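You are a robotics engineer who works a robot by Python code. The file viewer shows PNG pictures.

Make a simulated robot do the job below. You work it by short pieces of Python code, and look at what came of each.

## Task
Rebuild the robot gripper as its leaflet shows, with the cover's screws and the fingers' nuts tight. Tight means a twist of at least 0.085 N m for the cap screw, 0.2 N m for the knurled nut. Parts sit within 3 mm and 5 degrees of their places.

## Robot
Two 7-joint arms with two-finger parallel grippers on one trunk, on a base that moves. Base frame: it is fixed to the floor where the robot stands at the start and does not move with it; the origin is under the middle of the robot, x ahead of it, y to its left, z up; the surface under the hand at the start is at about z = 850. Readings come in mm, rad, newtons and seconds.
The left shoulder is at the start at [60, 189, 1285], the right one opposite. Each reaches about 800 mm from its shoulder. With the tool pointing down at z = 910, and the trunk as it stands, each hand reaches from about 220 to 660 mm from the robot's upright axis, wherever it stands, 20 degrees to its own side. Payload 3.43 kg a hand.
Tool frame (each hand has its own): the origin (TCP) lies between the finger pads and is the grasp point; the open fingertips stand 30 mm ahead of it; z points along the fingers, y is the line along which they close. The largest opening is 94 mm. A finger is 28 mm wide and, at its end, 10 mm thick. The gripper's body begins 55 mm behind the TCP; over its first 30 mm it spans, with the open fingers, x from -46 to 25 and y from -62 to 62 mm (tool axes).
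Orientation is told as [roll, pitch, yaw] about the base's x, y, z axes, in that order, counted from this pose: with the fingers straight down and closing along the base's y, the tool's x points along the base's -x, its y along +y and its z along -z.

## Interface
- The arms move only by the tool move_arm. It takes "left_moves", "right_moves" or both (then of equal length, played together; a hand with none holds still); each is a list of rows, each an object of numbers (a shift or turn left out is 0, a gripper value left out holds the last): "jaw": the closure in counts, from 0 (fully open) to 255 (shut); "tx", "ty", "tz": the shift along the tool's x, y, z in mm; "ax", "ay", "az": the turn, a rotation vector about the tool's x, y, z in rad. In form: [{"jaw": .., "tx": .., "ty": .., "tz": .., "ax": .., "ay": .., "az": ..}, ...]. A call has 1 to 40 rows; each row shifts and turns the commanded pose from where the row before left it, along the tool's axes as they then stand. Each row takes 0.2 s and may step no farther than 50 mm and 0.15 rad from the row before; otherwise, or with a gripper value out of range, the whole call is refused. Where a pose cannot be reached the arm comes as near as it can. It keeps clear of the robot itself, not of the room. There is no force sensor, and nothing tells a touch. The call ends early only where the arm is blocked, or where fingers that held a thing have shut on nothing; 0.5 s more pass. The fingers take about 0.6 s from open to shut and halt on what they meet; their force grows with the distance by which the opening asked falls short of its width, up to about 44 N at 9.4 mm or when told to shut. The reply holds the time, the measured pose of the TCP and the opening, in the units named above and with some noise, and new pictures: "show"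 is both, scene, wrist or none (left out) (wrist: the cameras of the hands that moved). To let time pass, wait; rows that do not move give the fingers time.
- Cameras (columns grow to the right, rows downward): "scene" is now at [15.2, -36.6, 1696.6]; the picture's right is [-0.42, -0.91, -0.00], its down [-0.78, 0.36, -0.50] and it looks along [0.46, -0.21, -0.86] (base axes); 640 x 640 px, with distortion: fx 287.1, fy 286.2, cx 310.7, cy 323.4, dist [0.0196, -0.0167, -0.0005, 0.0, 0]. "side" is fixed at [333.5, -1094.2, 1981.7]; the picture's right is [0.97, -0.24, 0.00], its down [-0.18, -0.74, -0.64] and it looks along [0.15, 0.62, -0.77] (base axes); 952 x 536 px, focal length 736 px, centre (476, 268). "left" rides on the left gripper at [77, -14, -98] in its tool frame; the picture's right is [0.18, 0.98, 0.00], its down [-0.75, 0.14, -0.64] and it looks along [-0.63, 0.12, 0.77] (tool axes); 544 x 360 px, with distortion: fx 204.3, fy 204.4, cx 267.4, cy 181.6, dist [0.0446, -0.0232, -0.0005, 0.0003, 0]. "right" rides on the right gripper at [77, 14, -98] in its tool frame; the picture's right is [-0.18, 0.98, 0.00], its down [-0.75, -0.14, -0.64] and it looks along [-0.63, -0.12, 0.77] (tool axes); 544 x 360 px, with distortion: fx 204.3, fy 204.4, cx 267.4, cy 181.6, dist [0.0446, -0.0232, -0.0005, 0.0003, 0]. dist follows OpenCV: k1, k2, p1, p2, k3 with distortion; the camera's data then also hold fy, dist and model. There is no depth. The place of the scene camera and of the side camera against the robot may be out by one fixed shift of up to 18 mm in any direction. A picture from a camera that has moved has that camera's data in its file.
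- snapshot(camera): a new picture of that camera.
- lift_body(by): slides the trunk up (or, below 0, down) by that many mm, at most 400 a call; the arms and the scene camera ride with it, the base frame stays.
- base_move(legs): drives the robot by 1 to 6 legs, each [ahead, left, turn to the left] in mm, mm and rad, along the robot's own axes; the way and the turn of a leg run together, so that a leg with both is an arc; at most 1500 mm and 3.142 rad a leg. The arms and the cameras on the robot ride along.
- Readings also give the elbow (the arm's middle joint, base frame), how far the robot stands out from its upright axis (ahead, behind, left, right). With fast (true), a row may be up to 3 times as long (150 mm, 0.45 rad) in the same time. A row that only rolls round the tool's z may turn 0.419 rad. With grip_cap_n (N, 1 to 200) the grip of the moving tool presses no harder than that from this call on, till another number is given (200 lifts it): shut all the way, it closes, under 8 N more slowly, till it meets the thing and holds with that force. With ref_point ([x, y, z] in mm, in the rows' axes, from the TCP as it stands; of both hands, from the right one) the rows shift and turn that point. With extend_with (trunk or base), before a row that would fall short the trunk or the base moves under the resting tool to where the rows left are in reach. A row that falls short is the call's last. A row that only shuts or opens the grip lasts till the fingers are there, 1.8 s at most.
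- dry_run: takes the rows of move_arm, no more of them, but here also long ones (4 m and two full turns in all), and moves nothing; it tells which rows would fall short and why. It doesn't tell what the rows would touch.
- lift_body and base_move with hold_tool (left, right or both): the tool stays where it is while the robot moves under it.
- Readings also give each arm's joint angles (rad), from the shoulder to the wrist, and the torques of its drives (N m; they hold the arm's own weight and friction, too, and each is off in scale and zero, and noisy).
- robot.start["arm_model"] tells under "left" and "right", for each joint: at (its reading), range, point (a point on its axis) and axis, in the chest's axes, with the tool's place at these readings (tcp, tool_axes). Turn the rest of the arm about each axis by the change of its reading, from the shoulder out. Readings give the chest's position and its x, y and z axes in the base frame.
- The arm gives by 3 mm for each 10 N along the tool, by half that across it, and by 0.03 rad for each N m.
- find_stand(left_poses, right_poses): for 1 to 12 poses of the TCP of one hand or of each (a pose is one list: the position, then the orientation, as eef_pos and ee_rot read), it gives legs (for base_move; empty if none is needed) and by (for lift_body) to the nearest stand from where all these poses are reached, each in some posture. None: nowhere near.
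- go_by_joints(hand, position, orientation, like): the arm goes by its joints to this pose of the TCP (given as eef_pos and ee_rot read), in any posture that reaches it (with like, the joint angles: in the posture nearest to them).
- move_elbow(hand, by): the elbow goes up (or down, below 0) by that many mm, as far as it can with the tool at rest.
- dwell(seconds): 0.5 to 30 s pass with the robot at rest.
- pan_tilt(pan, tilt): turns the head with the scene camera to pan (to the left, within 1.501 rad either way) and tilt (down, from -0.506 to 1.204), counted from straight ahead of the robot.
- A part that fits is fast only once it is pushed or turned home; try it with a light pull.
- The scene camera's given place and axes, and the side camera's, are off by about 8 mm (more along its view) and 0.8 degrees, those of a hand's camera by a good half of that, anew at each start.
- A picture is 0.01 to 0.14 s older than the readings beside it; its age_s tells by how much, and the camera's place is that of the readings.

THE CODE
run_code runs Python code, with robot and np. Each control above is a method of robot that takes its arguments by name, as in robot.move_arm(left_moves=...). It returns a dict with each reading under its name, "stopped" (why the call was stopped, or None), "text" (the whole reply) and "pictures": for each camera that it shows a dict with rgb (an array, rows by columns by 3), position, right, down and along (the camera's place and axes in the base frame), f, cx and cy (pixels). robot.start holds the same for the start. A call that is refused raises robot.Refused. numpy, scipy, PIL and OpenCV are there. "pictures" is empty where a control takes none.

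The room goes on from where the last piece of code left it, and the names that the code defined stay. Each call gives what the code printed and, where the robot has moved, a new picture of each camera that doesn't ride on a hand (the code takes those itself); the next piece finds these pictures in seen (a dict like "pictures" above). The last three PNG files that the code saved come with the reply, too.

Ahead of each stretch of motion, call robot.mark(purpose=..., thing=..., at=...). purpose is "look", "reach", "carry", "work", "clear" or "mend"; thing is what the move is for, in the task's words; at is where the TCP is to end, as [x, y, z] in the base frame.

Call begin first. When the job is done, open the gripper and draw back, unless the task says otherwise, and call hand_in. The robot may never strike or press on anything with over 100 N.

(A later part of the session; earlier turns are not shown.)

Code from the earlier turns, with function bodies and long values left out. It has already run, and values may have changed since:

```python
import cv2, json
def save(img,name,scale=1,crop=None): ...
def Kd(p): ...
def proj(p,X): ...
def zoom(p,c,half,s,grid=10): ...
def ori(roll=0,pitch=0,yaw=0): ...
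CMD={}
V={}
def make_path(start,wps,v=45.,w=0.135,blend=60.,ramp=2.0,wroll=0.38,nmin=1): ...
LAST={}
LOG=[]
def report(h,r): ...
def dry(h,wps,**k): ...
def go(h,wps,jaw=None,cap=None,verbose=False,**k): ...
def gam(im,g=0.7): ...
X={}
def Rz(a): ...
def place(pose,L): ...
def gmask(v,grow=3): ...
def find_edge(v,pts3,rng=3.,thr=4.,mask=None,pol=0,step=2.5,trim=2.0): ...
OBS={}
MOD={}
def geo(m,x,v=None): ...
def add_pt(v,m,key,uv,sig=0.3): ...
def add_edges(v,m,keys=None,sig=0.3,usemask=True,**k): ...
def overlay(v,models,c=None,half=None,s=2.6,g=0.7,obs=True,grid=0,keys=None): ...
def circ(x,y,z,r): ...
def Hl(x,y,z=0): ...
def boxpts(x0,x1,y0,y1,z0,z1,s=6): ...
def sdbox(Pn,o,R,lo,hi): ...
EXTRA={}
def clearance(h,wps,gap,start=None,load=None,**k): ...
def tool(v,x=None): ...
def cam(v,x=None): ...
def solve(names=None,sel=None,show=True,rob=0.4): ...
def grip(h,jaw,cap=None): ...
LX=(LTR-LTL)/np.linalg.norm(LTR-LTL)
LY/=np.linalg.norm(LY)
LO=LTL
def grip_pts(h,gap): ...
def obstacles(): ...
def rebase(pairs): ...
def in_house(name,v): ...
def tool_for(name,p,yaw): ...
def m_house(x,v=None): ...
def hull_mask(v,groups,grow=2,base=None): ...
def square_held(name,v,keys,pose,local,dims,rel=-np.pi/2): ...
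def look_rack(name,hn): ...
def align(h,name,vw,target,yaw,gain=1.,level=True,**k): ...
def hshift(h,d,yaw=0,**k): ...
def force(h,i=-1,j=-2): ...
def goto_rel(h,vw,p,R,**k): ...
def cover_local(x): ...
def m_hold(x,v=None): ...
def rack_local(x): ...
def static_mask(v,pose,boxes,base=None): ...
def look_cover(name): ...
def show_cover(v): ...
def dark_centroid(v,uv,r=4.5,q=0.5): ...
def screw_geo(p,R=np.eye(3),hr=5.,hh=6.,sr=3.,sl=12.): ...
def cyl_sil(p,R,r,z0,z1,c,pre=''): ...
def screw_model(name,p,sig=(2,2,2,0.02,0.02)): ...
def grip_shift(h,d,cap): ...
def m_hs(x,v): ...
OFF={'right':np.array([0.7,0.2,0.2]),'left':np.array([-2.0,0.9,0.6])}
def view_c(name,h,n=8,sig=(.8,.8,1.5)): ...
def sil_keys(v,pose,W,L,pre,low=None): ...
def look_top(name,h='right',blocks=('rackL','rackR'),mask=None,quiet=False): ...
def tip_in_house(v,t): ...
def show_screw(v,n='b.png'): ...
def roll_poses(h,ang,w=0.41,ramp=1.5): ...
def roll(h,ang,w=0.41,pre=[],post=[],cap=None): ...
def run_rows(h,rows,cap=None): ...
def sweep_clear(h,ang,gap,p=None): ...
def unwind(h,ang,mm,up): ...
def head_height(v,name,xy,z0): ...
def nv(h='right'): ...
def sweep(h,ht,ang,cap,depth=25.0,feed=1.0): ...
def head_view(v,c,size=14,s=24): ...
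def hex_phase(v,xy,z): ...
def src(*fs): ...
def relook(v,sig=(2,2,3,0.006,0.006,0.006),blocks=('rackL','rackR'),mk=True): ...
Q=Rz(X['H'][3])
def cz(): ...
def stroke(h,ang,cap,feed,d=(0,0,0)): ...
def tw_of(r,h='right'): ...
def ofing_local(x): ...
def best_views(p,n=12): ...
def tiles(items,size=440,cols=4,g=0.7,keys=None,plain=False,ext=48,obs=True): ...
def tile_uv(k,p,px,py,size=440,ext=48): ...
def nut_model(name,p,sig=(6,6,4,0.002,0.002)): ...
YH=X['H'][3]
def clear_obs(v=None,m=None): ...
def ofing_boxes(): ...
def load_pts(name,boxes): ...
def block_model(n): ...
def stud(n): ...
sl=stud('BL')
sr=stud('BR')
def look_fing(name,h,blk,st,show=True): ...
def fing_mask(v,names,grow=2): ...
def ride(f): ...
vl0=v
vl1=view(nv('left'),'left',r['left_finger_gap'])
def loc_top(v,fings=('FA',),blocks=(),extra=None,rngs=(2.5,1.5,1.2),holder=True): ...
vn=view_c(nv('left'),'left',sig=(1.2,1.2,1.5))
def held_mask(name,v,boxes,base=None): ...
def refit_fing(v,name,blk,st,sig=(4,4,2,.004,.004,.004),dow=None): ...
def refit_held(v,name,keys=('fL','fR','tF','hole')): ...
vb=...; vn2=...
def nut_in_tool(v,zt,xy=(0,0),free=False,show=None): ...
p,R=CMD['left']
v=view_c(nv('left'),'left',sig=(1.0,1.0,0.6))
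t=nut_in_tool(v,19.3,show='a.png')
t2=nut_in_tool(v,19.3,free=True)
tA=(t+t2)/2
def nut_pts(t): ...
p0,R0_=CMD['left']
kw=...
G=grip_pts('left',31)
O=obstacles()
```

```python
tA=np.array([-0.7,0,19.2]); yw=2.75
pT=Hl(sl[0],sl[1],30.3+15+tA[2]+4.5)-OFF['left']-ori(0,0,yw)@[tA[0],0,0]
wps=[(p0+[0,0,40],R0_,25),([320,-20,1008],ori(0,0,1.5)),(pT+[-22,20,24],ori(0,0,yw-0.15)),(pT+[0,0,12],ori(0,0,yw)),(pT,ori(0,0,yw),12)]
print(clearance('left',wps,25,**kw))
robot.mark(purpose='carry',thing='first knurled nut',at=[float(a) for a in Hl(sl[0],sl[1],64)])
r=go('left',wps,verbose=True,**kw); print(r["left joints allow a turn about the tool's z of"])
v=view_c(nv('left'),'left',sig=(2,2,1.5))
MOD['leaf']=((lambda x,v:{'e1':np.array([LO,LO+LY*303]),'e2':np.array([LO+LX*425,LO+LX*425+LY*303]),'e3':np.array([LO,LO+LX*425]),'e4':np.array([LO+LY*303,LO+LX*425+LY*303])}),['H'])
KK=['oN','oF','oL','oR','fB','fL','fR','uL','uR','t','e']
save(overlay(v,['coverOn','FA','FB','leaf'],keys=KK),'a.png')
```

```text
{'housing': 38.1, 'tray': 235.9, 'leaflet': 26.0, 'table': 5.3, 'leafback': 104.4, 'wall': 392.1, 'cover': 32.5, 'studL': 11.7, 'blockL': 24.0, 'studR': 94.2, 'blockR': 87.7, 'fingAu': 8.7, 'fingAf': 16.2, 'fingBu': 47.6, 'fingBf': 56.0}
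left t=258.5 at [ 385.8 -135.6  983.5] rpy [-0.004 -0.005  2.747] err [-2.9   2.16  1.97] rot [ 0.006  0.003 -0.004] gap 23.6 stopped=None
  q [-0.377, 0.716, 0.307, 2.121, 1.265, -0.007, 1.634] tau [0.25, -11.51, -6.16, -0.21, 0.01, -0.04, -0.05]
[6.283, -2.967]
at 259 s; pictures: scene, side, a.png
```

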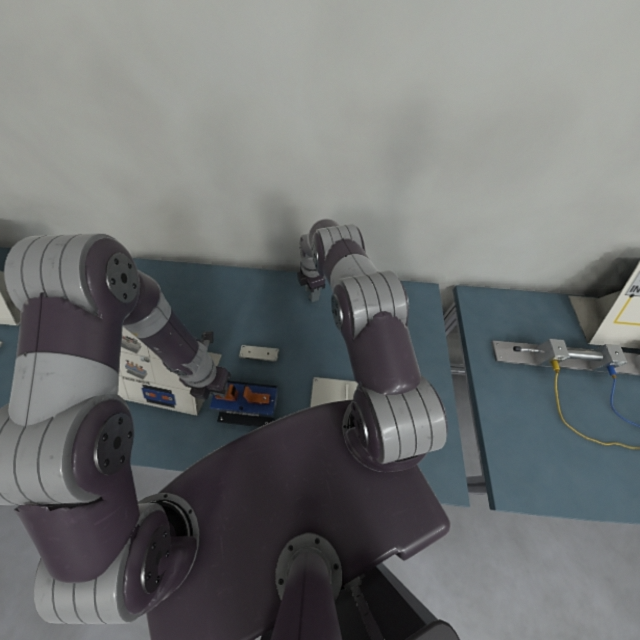

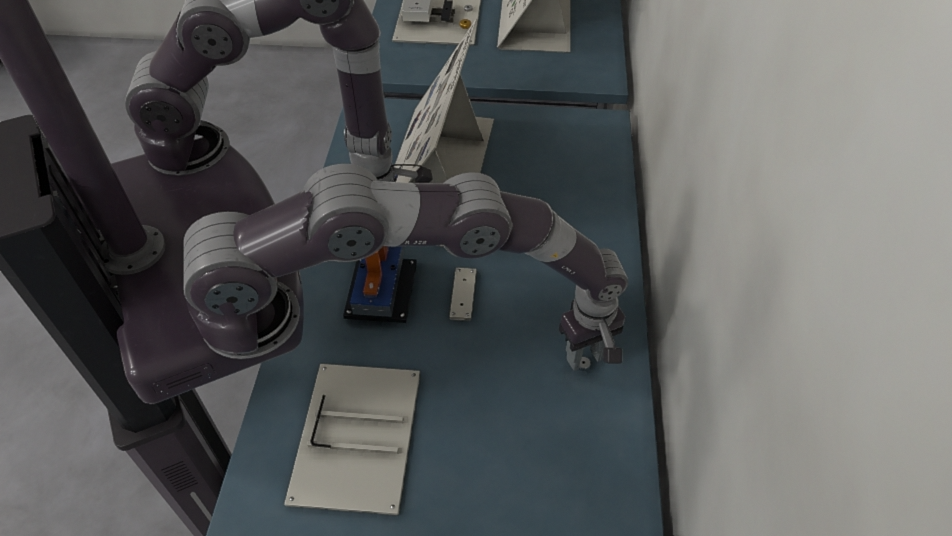

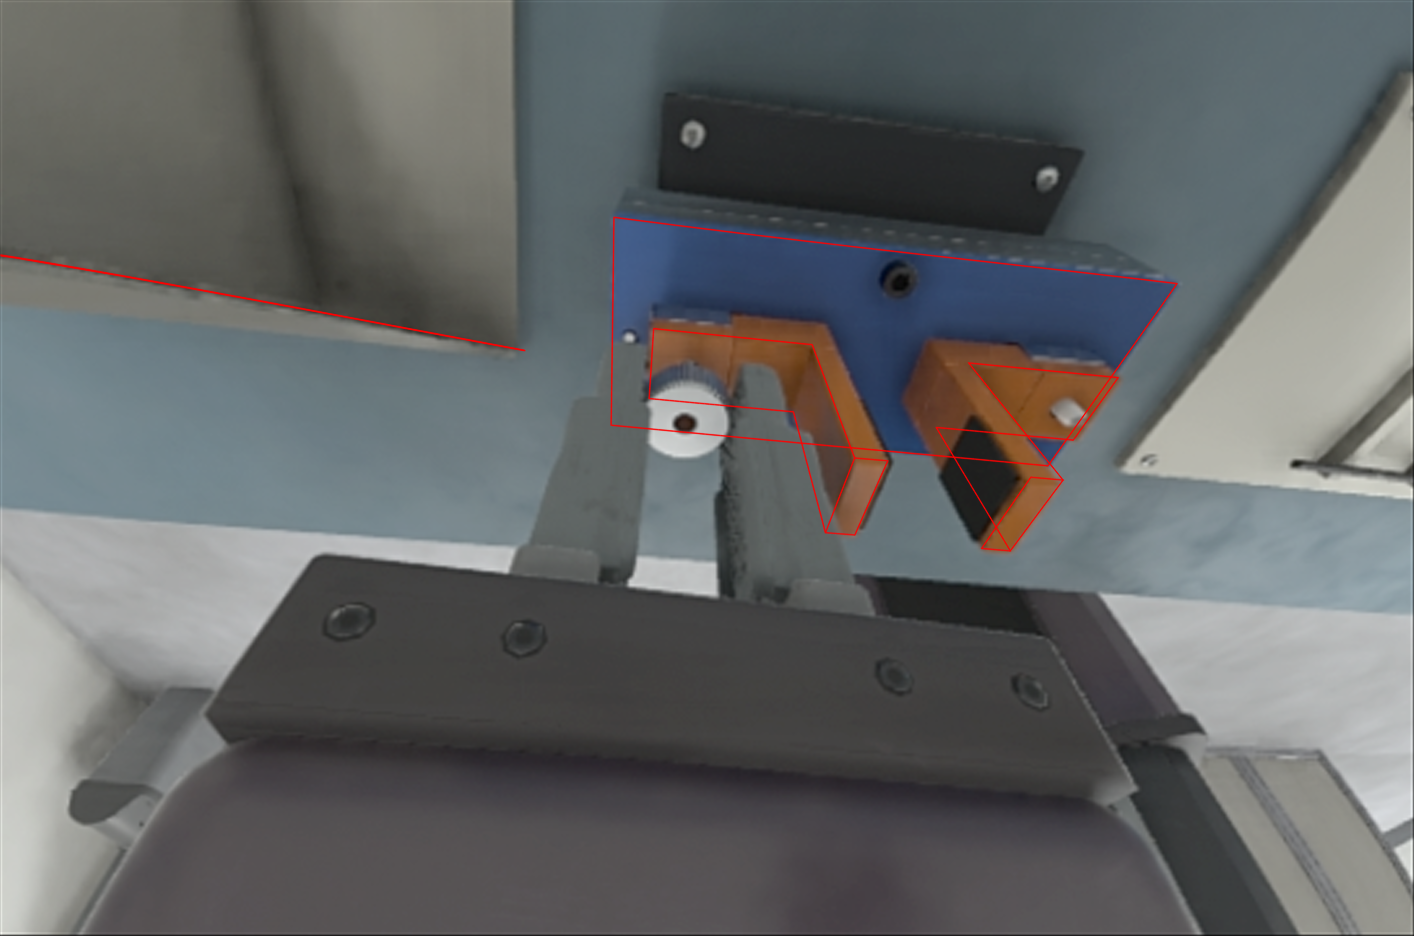

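```python
def sil_mask(v,n,S=4):
    """1 where a pixel is NOT on the outline of finger n"""
    H_,W_=V[v]['rgb'].shape[:2]; m=np.zeros((H_*S,W_*S),np.uint8); c=cam(v); a,w,u0,u1,hU,t1,t2,s,rh=X['Od']
    for b in [(-a,s,-t1,0),(s,u1,-t2,0),(u0,u1,0,hU)]:
        uv=proj(c,place(X[n],[[x,y,z] for x in b[:2] for y in(-w,w) for z in b[2:]])); uv=uv[uv[:,0]>-900]
        if len(uv)>2: cv2.fillConvexPoly(m,cv2.convexHull(np.round((uv+0.5)*S-0.5).astype(np.int32)),1)
    return cv2.distanceTransform(m,cv2.DIST_L2,3)/S
def add_fing(v,n,rg,mk,sig=0.35):
    D=sil_mask(v,n); c=cam(v); G=geo(n,X,v); K,dd=Kd(V[v]); clear_obs(v,n)
    mk=mk|hull_mask(v,[place(X[n],boxpts(43.2,45,-10,10,28,52,4))],1,base=mk*0) if (Rz(X[n][3]).T@(c['position']-X[n][:3]))[0]>0 else mk
    for key,g in G.items():
        if key in('hole','c','root'): continue
        P_=g[0]+np.linspace(0,1,60)[:,None]*(g[1]-g[0]); uv=proj(c,P_); ij=np.round((uv+0.5)*4-0.5).astype(int)
        ok=(ij[:,0]>=0)&(ij[:,0]<D.shape[1])&(ij[:,1]>=0)&(ij[:,1]<D.shape[0]); ok[ok]=D[ij[ok,1],ij[ok,0]]<0.55
        if ok.sum()<20: continue
        idx=np.flatnonzero(ok); runs=np.split(idx,np.flatnonzero(np.diff(idx)>2)+1); idx=max(runs,key=len)
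        uv=find_edge(v,P_[idx],rng=rg,mask=mk)
        if len(uv)<3: continue
        nn=cv2.undistortPointsIter(uv.reshape(-1,1,2),K,dd,None,None,(3,50,1e-9)).reshape(-1,2)
        OBS[(v,n,key)]=dict(t='l',uv=uv,n=nn,sig=sig*max(1,np.sqrt(len(uv)/3)))
def nut_mask(v,tops,grow=2): return hull_mask(v,[np.vstack([circ(p[0],p[1],p[2]-z,13) for z in(0,14)]) for p in tops],grow)
NUTS=[]
def loc_nut(v,t,move=(),rngs=(3,1.8,1.2),quiet=False):
    h=V[v]['cam']
    for rg in rngs:
        tp,tR=tool(v); mk=nut_mask(v,[tp+tR@np.array(t,float)]+NUTS)
        add_edges(v,'coverOn',[k for k in sil_keys(v,X['CC'],36,85,'o','low') if k[0]=='o'],rng=rg,usemask=mk|fing_mask(v,['FA','FB']))
        add_edges(v,'coverOn',[k for k in sil_keys(v,X['CC'],36,85,'o','low') if k[0]!='o'],rng=min(rg,1.5),usemask=mk|fing_mask(v,['FA','FB']),sig=0.8)
        add_fing(v,'FA',rg,mk|fing_mask(v,['FB'])); add_fing(v,'FB',rg,mk|fing_mask(v,['FA']))
        rr=solve(['e_'+v]+list(move),sel=lambda k:k[0]==v or k[1] in move,show=False)
    tp,tR=tool(v); q=Q.T@(tp-X['H'][:3]); b=tip_in_house(v,np.array(t)+[0,0,15])
    print(f"  {v}: tool in housing {q.round(2)} nut bottom {b.round(2)} true-cmd {(Q.T@(tp-V[v]['cmd'][0])).round(2)} tilt {((Q.T@tR[:,2])[:2]*1000).round(1)} res {np.median(np.abs(np.concatenate([a for k,a in rr.items() if k[0]==v]))):.2f} n {len(rr)}")
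    for n in move: print('   ',n,(Q.T@(X[n][:3]-X['H'][:3])).round(2),round((X[n][3]-YH)%np.pi-np.pi/2,4),(Q.T@np.r_[X[n][4:],0])[:2].round(4))
    return b,rr
def show_loc(v,n='a.png'): save(overlay(v,['coverOn','FA','FB'],(272,140),(200,95),4.5,keys=['oN','oF','oL','oR','fB','fL','fR','uL','uR','t','v','m']),n)
t=nut_in_tool(v,19.2)
for k in (vl0,vl1): add_fing(k,'FA',1.3,gmask(k))
b,rr=loc_nut(v,t,move=('FA','FB')); print({k[1:]:round(float(np.median(a)),2) for k,a in rr.items() if k[0]==v}); print(sl); show_loc(v)
```

```text
nut top in tool [-0.75 -0.05 19.2 ] {'far': (19, -0.12), 'hole': (17, 0.0)}
  l87: tool in housing [ 0.35 59.93 69.18] nut bottom [-0.54 60.2  34.98] true-cmd [-3.16 -0.16  1.08] tilt [-4.2  4.9] res 0.12 n 31
    FA [-0.   59.65 22.15] 0.0029 [ 0.004 -0.   ]
    FB [ -0.5  -60.03  22.17] 0.0161 [-0.011  0.006]
{('coverOn', 'oR'): -0.03, ('coverOn', 'oL'): -0.08, ('coverOn', 'lowF'): -0.11, ('FA', 'tF'): -0.03, ('FA', 'vL'): 0.04, ('FA', 'lL'): -0.21, ('FA', 'mL'): 0.11, ('FB', 'fB'): 0.01, ('FB', 'fL'): -0.23, ('FB', 'tN'): 0.1, ('FB', 'tL'): 0.0, ('FB', 'vL'): -0.09, ('FB', 'lR'): 0.94, ('FB', 'mR'): -0.11, ('FB', 'mF'): 0.0}
[ 0.156 59.899 30.318]
at 259 s; pictures: a.png
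```

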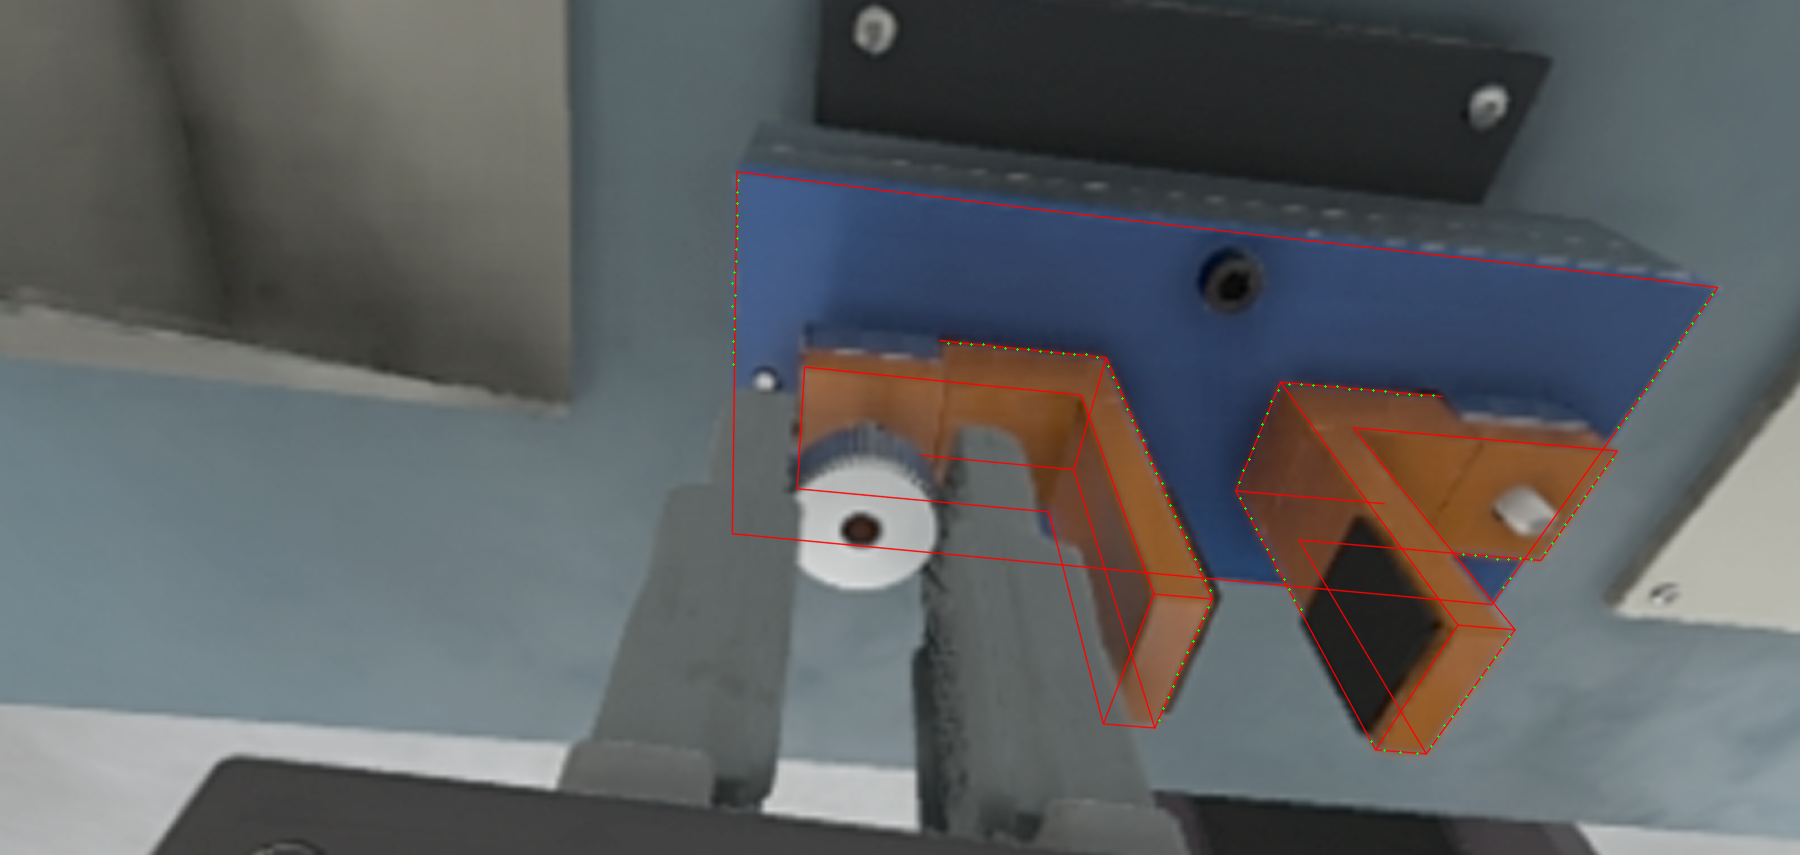

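```python
OFF['left']=tool(v)[0]-CMD['left'][0]; tA=t
def look_nut(h,zt,held=True,**k):
    v=view_c(nv(h),h,sig=(1.5,1.5,1.5)); t=nut_in_tool(v,zt,show='b.png'); b,rr=loc_nut(v,t,**k); show_loc(v); return v,t,b
r=hshift('left',[0.7,-0.3,-4.2],v=3,verbose=True)
v,t,b=look_nut('left',19.2); f=force('left')
```

```text
left t=259.3 at [ 386.3 -137.1  978.9] rpy [-0.005 -0.005  2.745] err [-2.99  1.2   1.62] rot [ 0.006  0.003 -0.005] gap 23.6 stopped=None
  q [-0.379, 0.707, 0.353, 2.084, 1.265, -0.007, 1.635] tau [0.3, -12.48, -5.99, -0.62, 0.0, -0.06, 0.0]
  nut top in tool [-0.71 -0.05 19.2 ] {'far': (19, -0.09), 'hole': (17, -0.01)}
  l88: tool in housing [ 0.5  59.45 65.18] nut bottom [-0.39 59.72 30.98] true-cmd [-3.71 -0.33  1.28] tilt [-5.4  5.1] res 0.11 n 17
  force on hand (housing axes) [-0.4 -0.1 -0.7] Tz -0.042
at 259 s; pictures: scene, side, b.png, a.png
```

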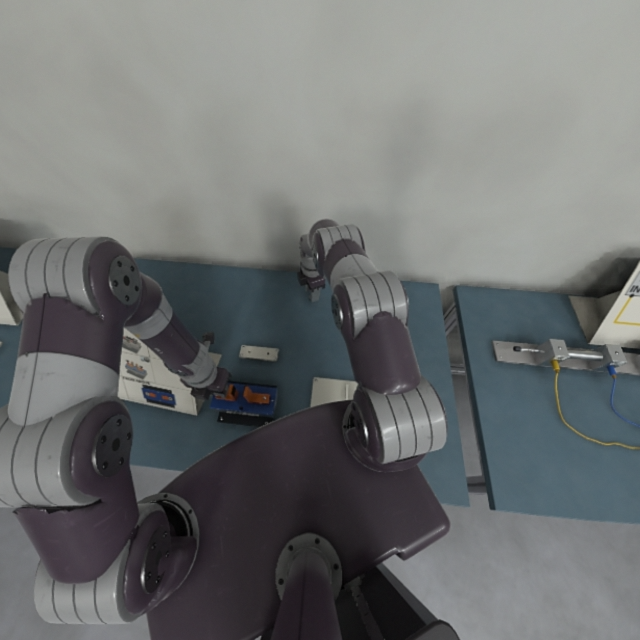

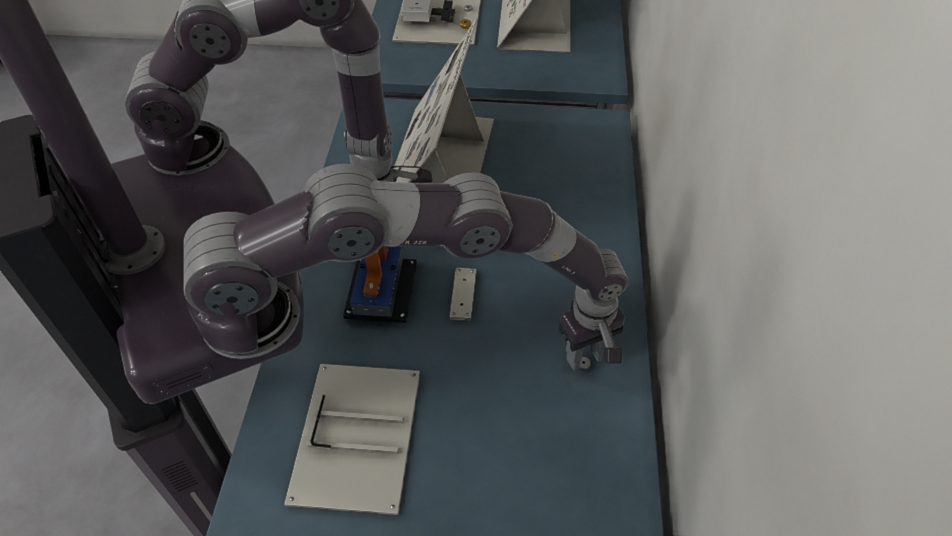

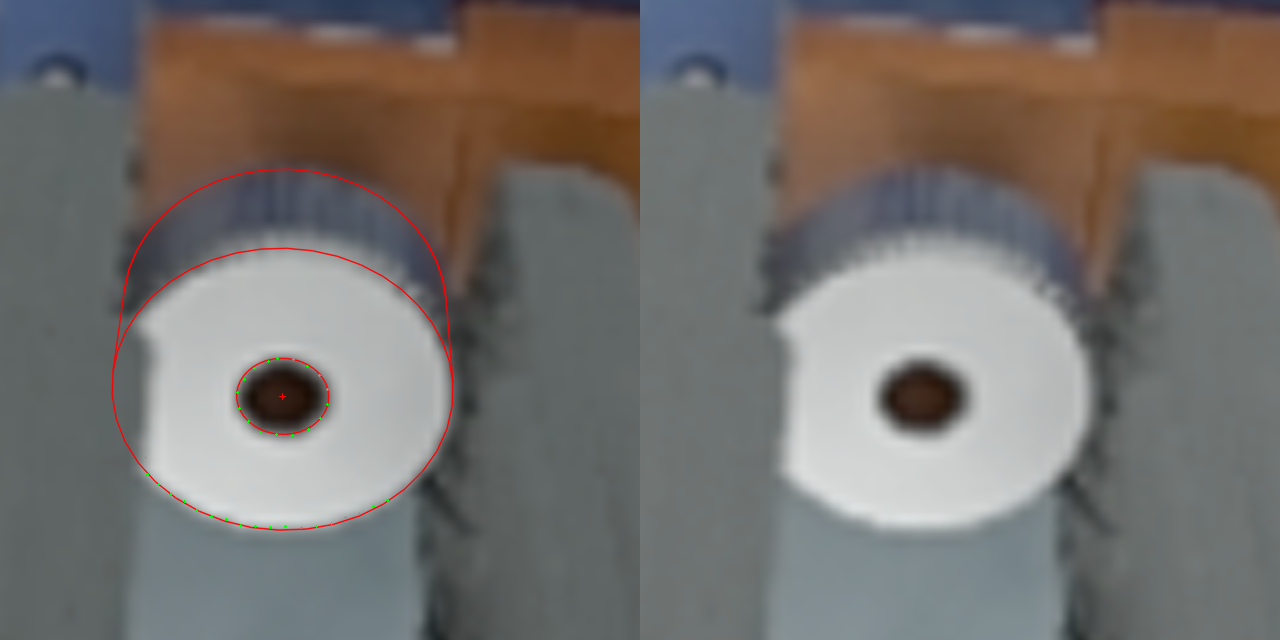

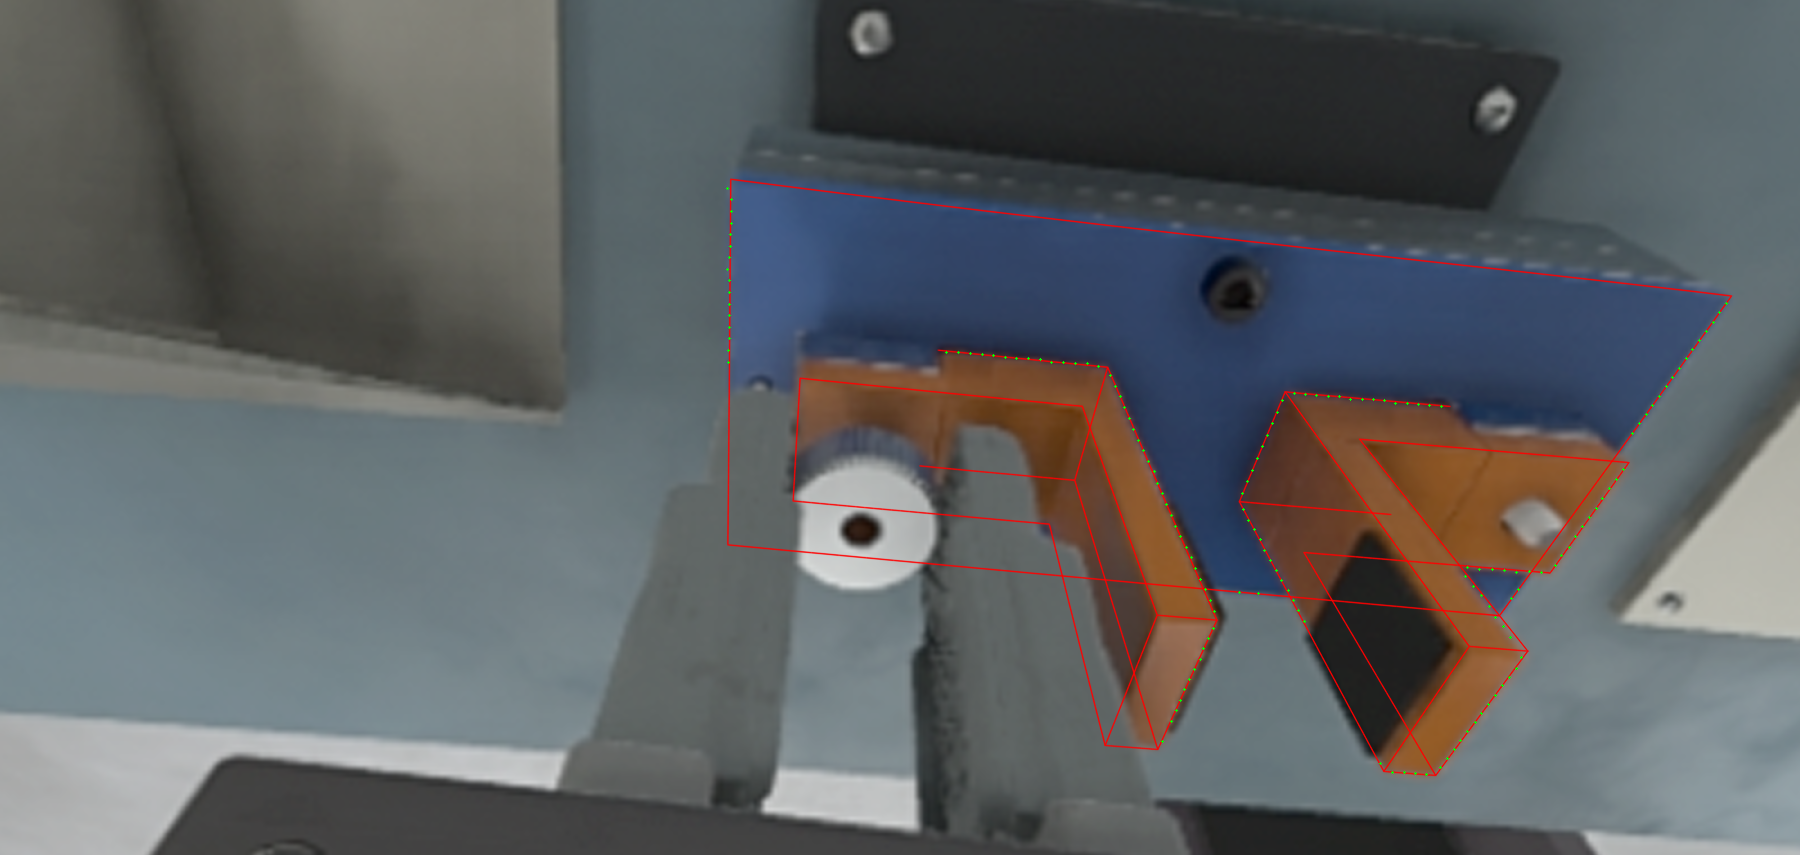

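```python
p,R=CMD['left']
r=go('left',[(p+Q@[0.45,0.1,-0.2],R,1.0),(p+Q@[0.45,0.1,-3.7],R,2.5)],blend=0.05,verbose=True)
v,t,b=look_nut('left',19.2); f=force('left',-1,-3)
try: print(robot.dry_run(left_moves=[{'az':0.41}]*12,ref_point=[-0.7,0,0])['text'])
except Exception as e: print('ERR',e)
```

```text
left t=260.3 at [ 385.5 -137.1  974. ] rpy [-0.003 -0.006  2.746] err [-4.26  1.22  0.34] rot [ 0.005  0.005 -0.004] gap 23.6 stopped=None
  q [-0.379, 0.696, 0.398, 2.051, 1.264, -0.003, 1.637] tau [0.09, -12.06, -7.18, -0.75, 0.03, -0.2, 0.02]
  nut top in tool [-0.73 -0.05 19.2 ] {'far': (19, -0.09), 'hole': (17, -0.02)}
  l89: tool in housing [ 0.49 59.24 61.07] nut bottom [-0.46 59.44 26.87] true-cmd [-4.17 -0.64  0.87] tilt [-6.7  2.9] res 0.20 n 17
  force on hand (housing axes) [-1.2  0.2 -1.5] Tz -0.061
every row is in reach
at 260 s; pictures: scene, side, b.png, a.png
```

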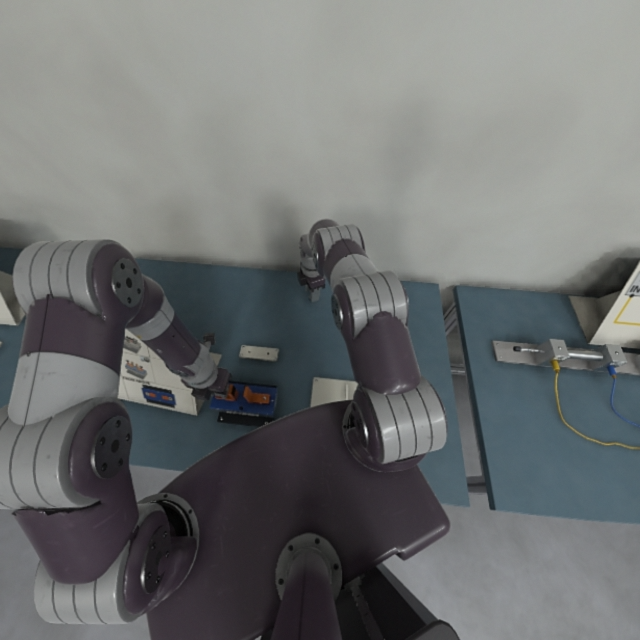

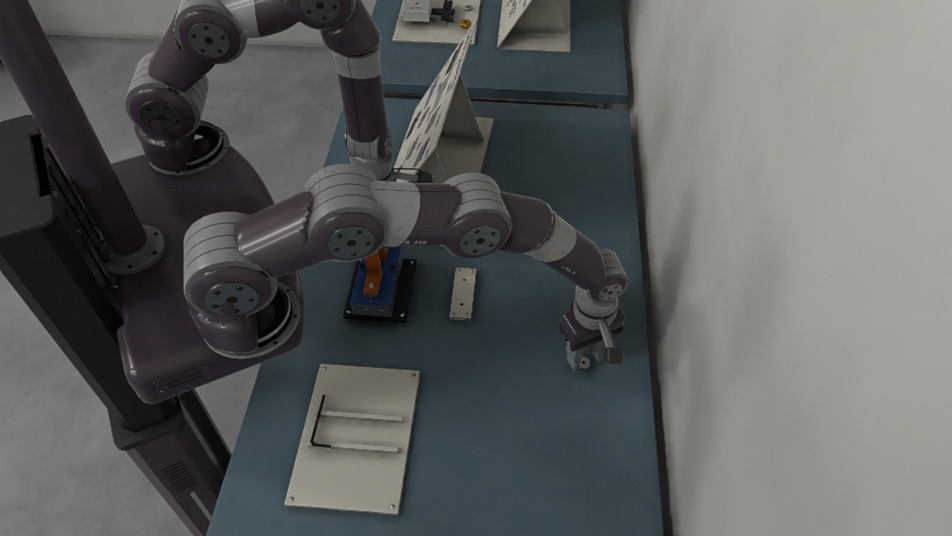

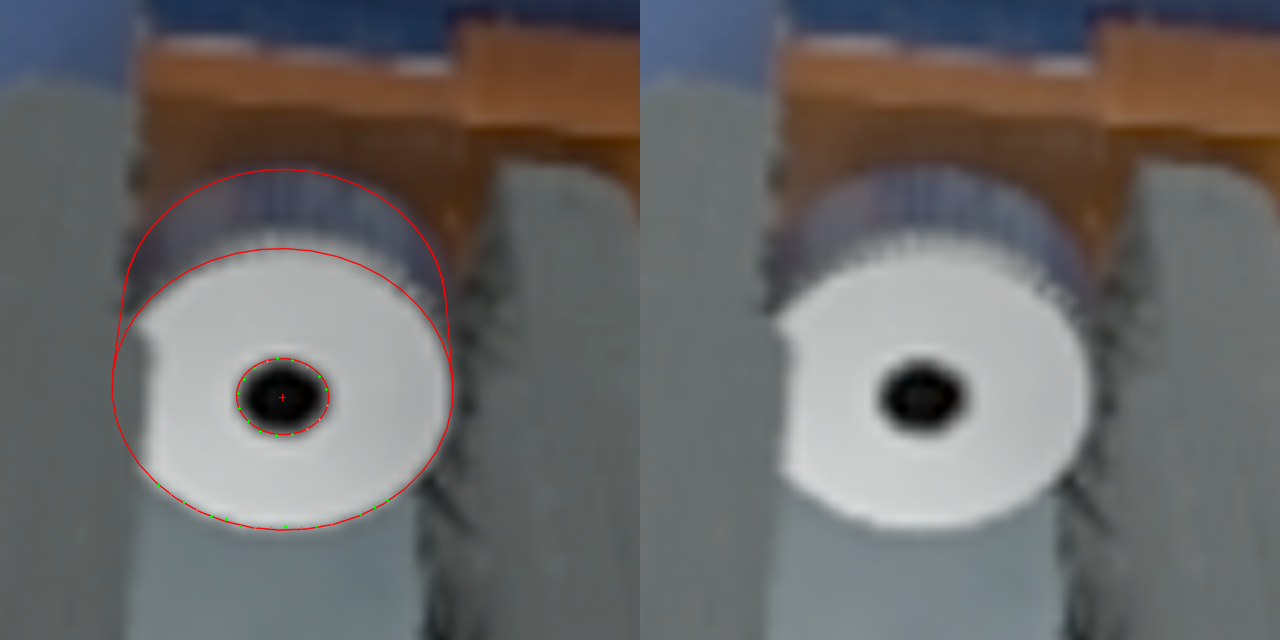

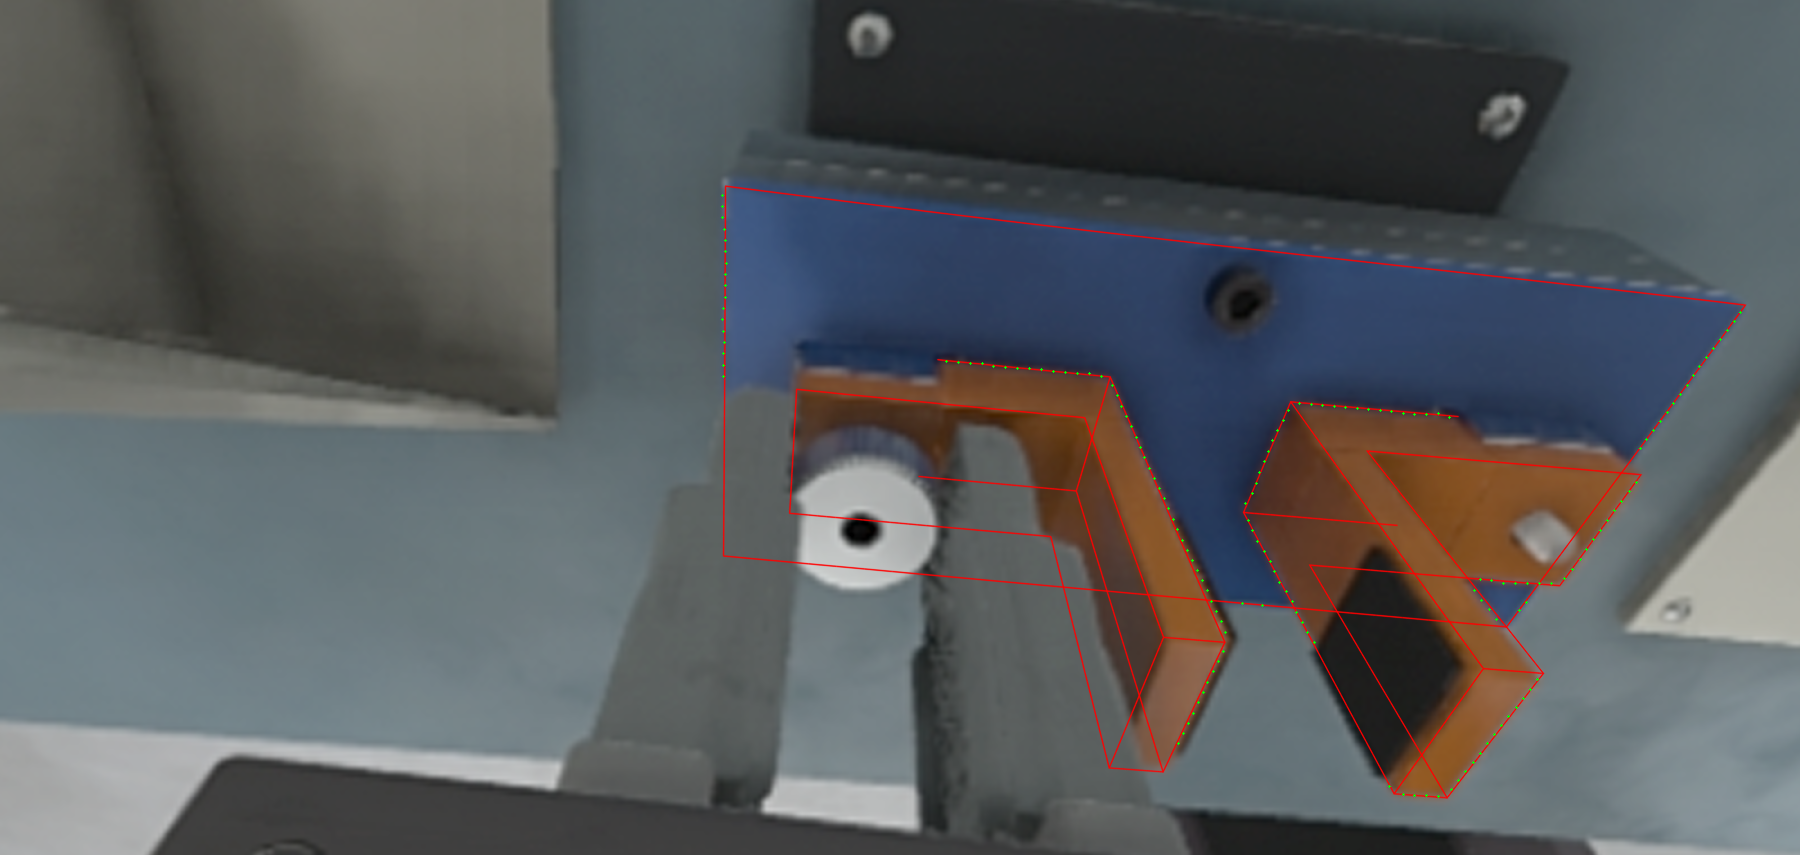

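```python
r=hshift('left',[0.35,0.35,-3.0],v=2.5,verbose=True)
v,t,b=look_nut('left',19.2); f=force('left',-1,-3)
```

```text
left t=261.1 at [ 385.4 -136.9  973.8] rpy [-0.001 -0.004  2.746] err [-4.75  1.15  3.2 ] rot [ 0.003  0.004 -0.004] gap 23.6 stopped=None
  q [-0.374, 0.693, 0.407, 2.042, 1.262, -0.002, 1.634] tau [0.74, -9.7, -5.54, -0.75, -0.07, -0.25, 0.0]
  nut top in tool [-0.72 -0.04 19.2 ] {'far': (19, -0.11), 'hole': (17, -0.0)}
  l90: tool in housing [ 0.48 59.29 60.69] nut bottom [-0.38 59.42 26.49] true-cmd [-4.53 -0.94  3.49] tilt [-4.4  0.9] res 0.19 n 17
  force on hand (housing axes) [-1.2 -1.5  8.3] Tz 0.009
at 261 s; pictures: scene, side, b.png, a.png
```

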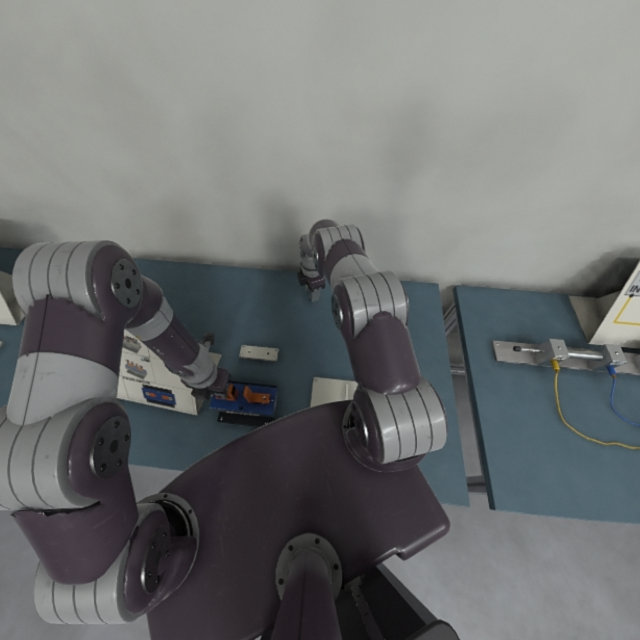

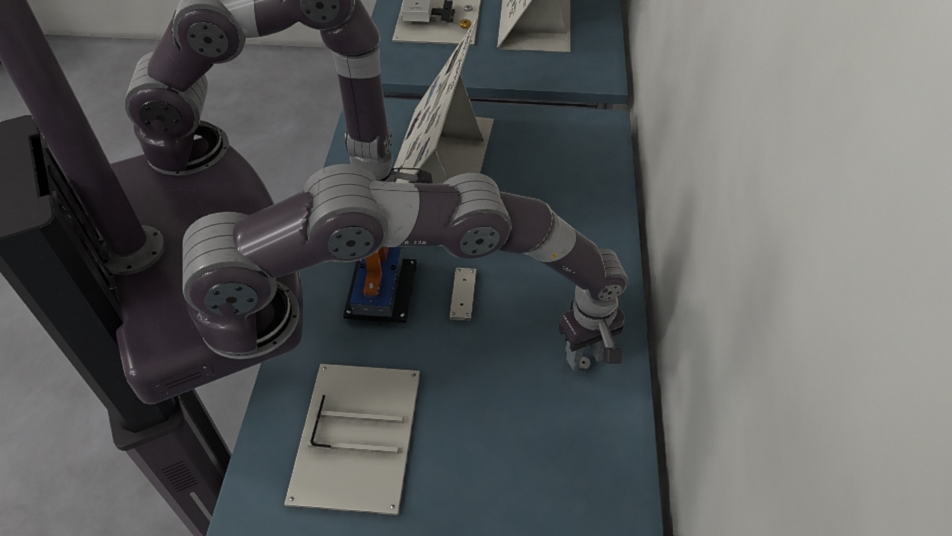

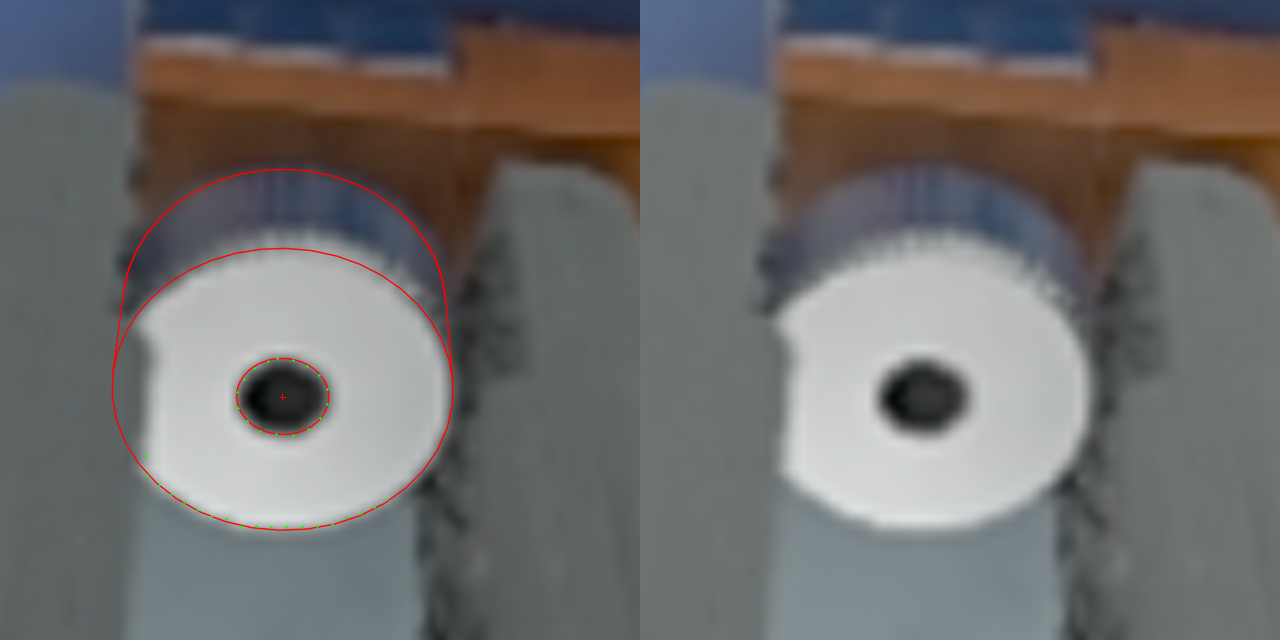

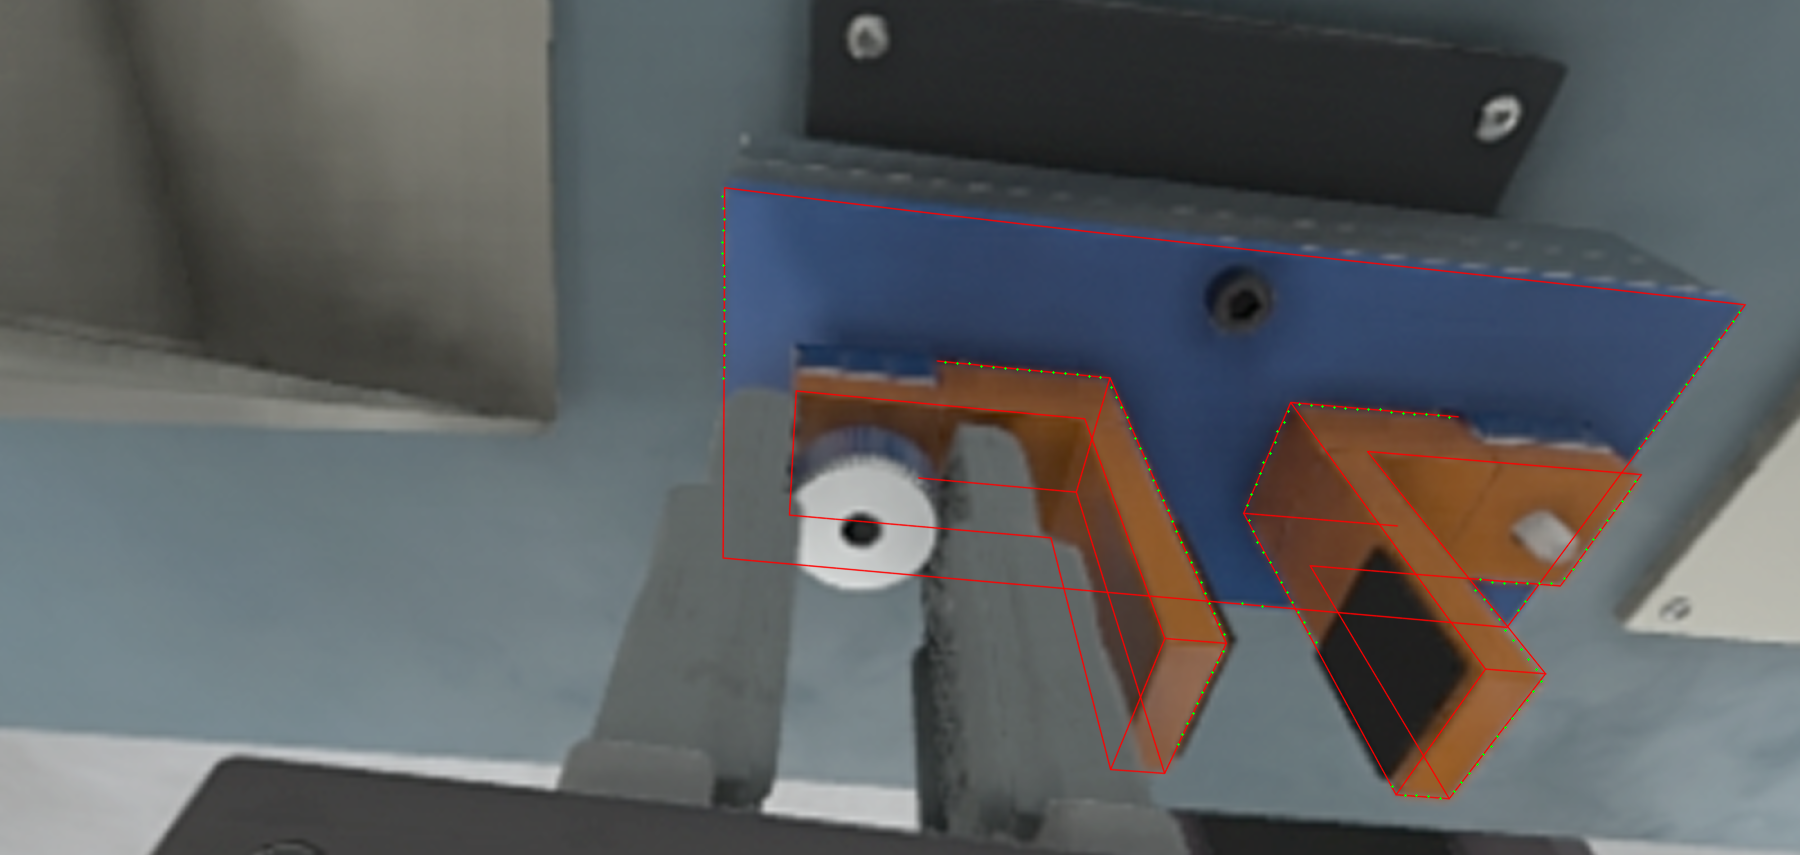

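```python
def roll_ref(h,ang,ref):
    rows=[{'az':float(a)} for a in roll_poses(h,ang)]; ref=np.array(ref,float)
    try: r=robot.move_arm(**{h+'_moves':rows},ref_point=[float(a) for a in ref])
    except robot.Refused as e:
        print('refused',e); return roll(h,ang)
    p,R=CMD[h]; R2=R@Rz(ang); CMD[h]=(p+R@ref-R2@ref,R2)
    if r['stopped']: print(r['text'])
    report(h,r); print('  q',r[h+'_joint angles'],'tau',r[h+'_joint torques']); return r
pt=tool(v)[0]; print(clearance('left',[(pt,ori(0,0,2.75-a)) for a in(1.25,2.5,3.75,5.0)],24,start=(pt,ori(0,0,2.75)),blend=0))
robot.mark(purpose='work',thing='first knurled nut',at=[float(a) for a in Hl(sl[0],sl[1],56.5)])
r=roll_ref('left',5.0,[-0.5,0,0])
OFF['left']=Q@np.array([-4.0,-0.5,1.0])
v,t,b=look_nut('left',19.2)
```

```text
{'housing': 30.7, 'tray': 229.8, 'leaflet': 23.7, 'table': 94.1, 'leafback': 69.6, 'wall': 392.5, 'cover': 25.1, 'studL': 6.7, 'blockL': 16.6, 'studR': 89.9, 'blockR': 82.6, 'fingAu': 5.1, 'fingAf': 8.8, 'fingBu': 42.4, 'fingBf': 50.8}
left t=264.5 at [ 384.7 -136.5  973. ] rpy [-0.003  0.003 -2.251] err [-5.26  1.05  2.32] rot [ 0.004  0.001 -0.001] gap 23.6 stopped=None
  q [-0.372, 0.677, 0.436, 2.026, -1.159, 0.003, -0.944] tau [0.84, -10.35, -5.82, -1.15, -0.05, 0.2, -0.02]
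  nut top in tool [-0.72 -0.01 19.2 ] {'far': (18, -0.11), 'hole': (17, 0.09)}
  l91: tool in housing [ 0.2  59.36 58.53] nut bottom [-0.13 58.81 24.33] true-cmd [-4.49 -1.37  1.33] tilt [-2.   3.6] res 0.24 n 6
at 264 s; pictures: scene, side, b.png, a.png
```

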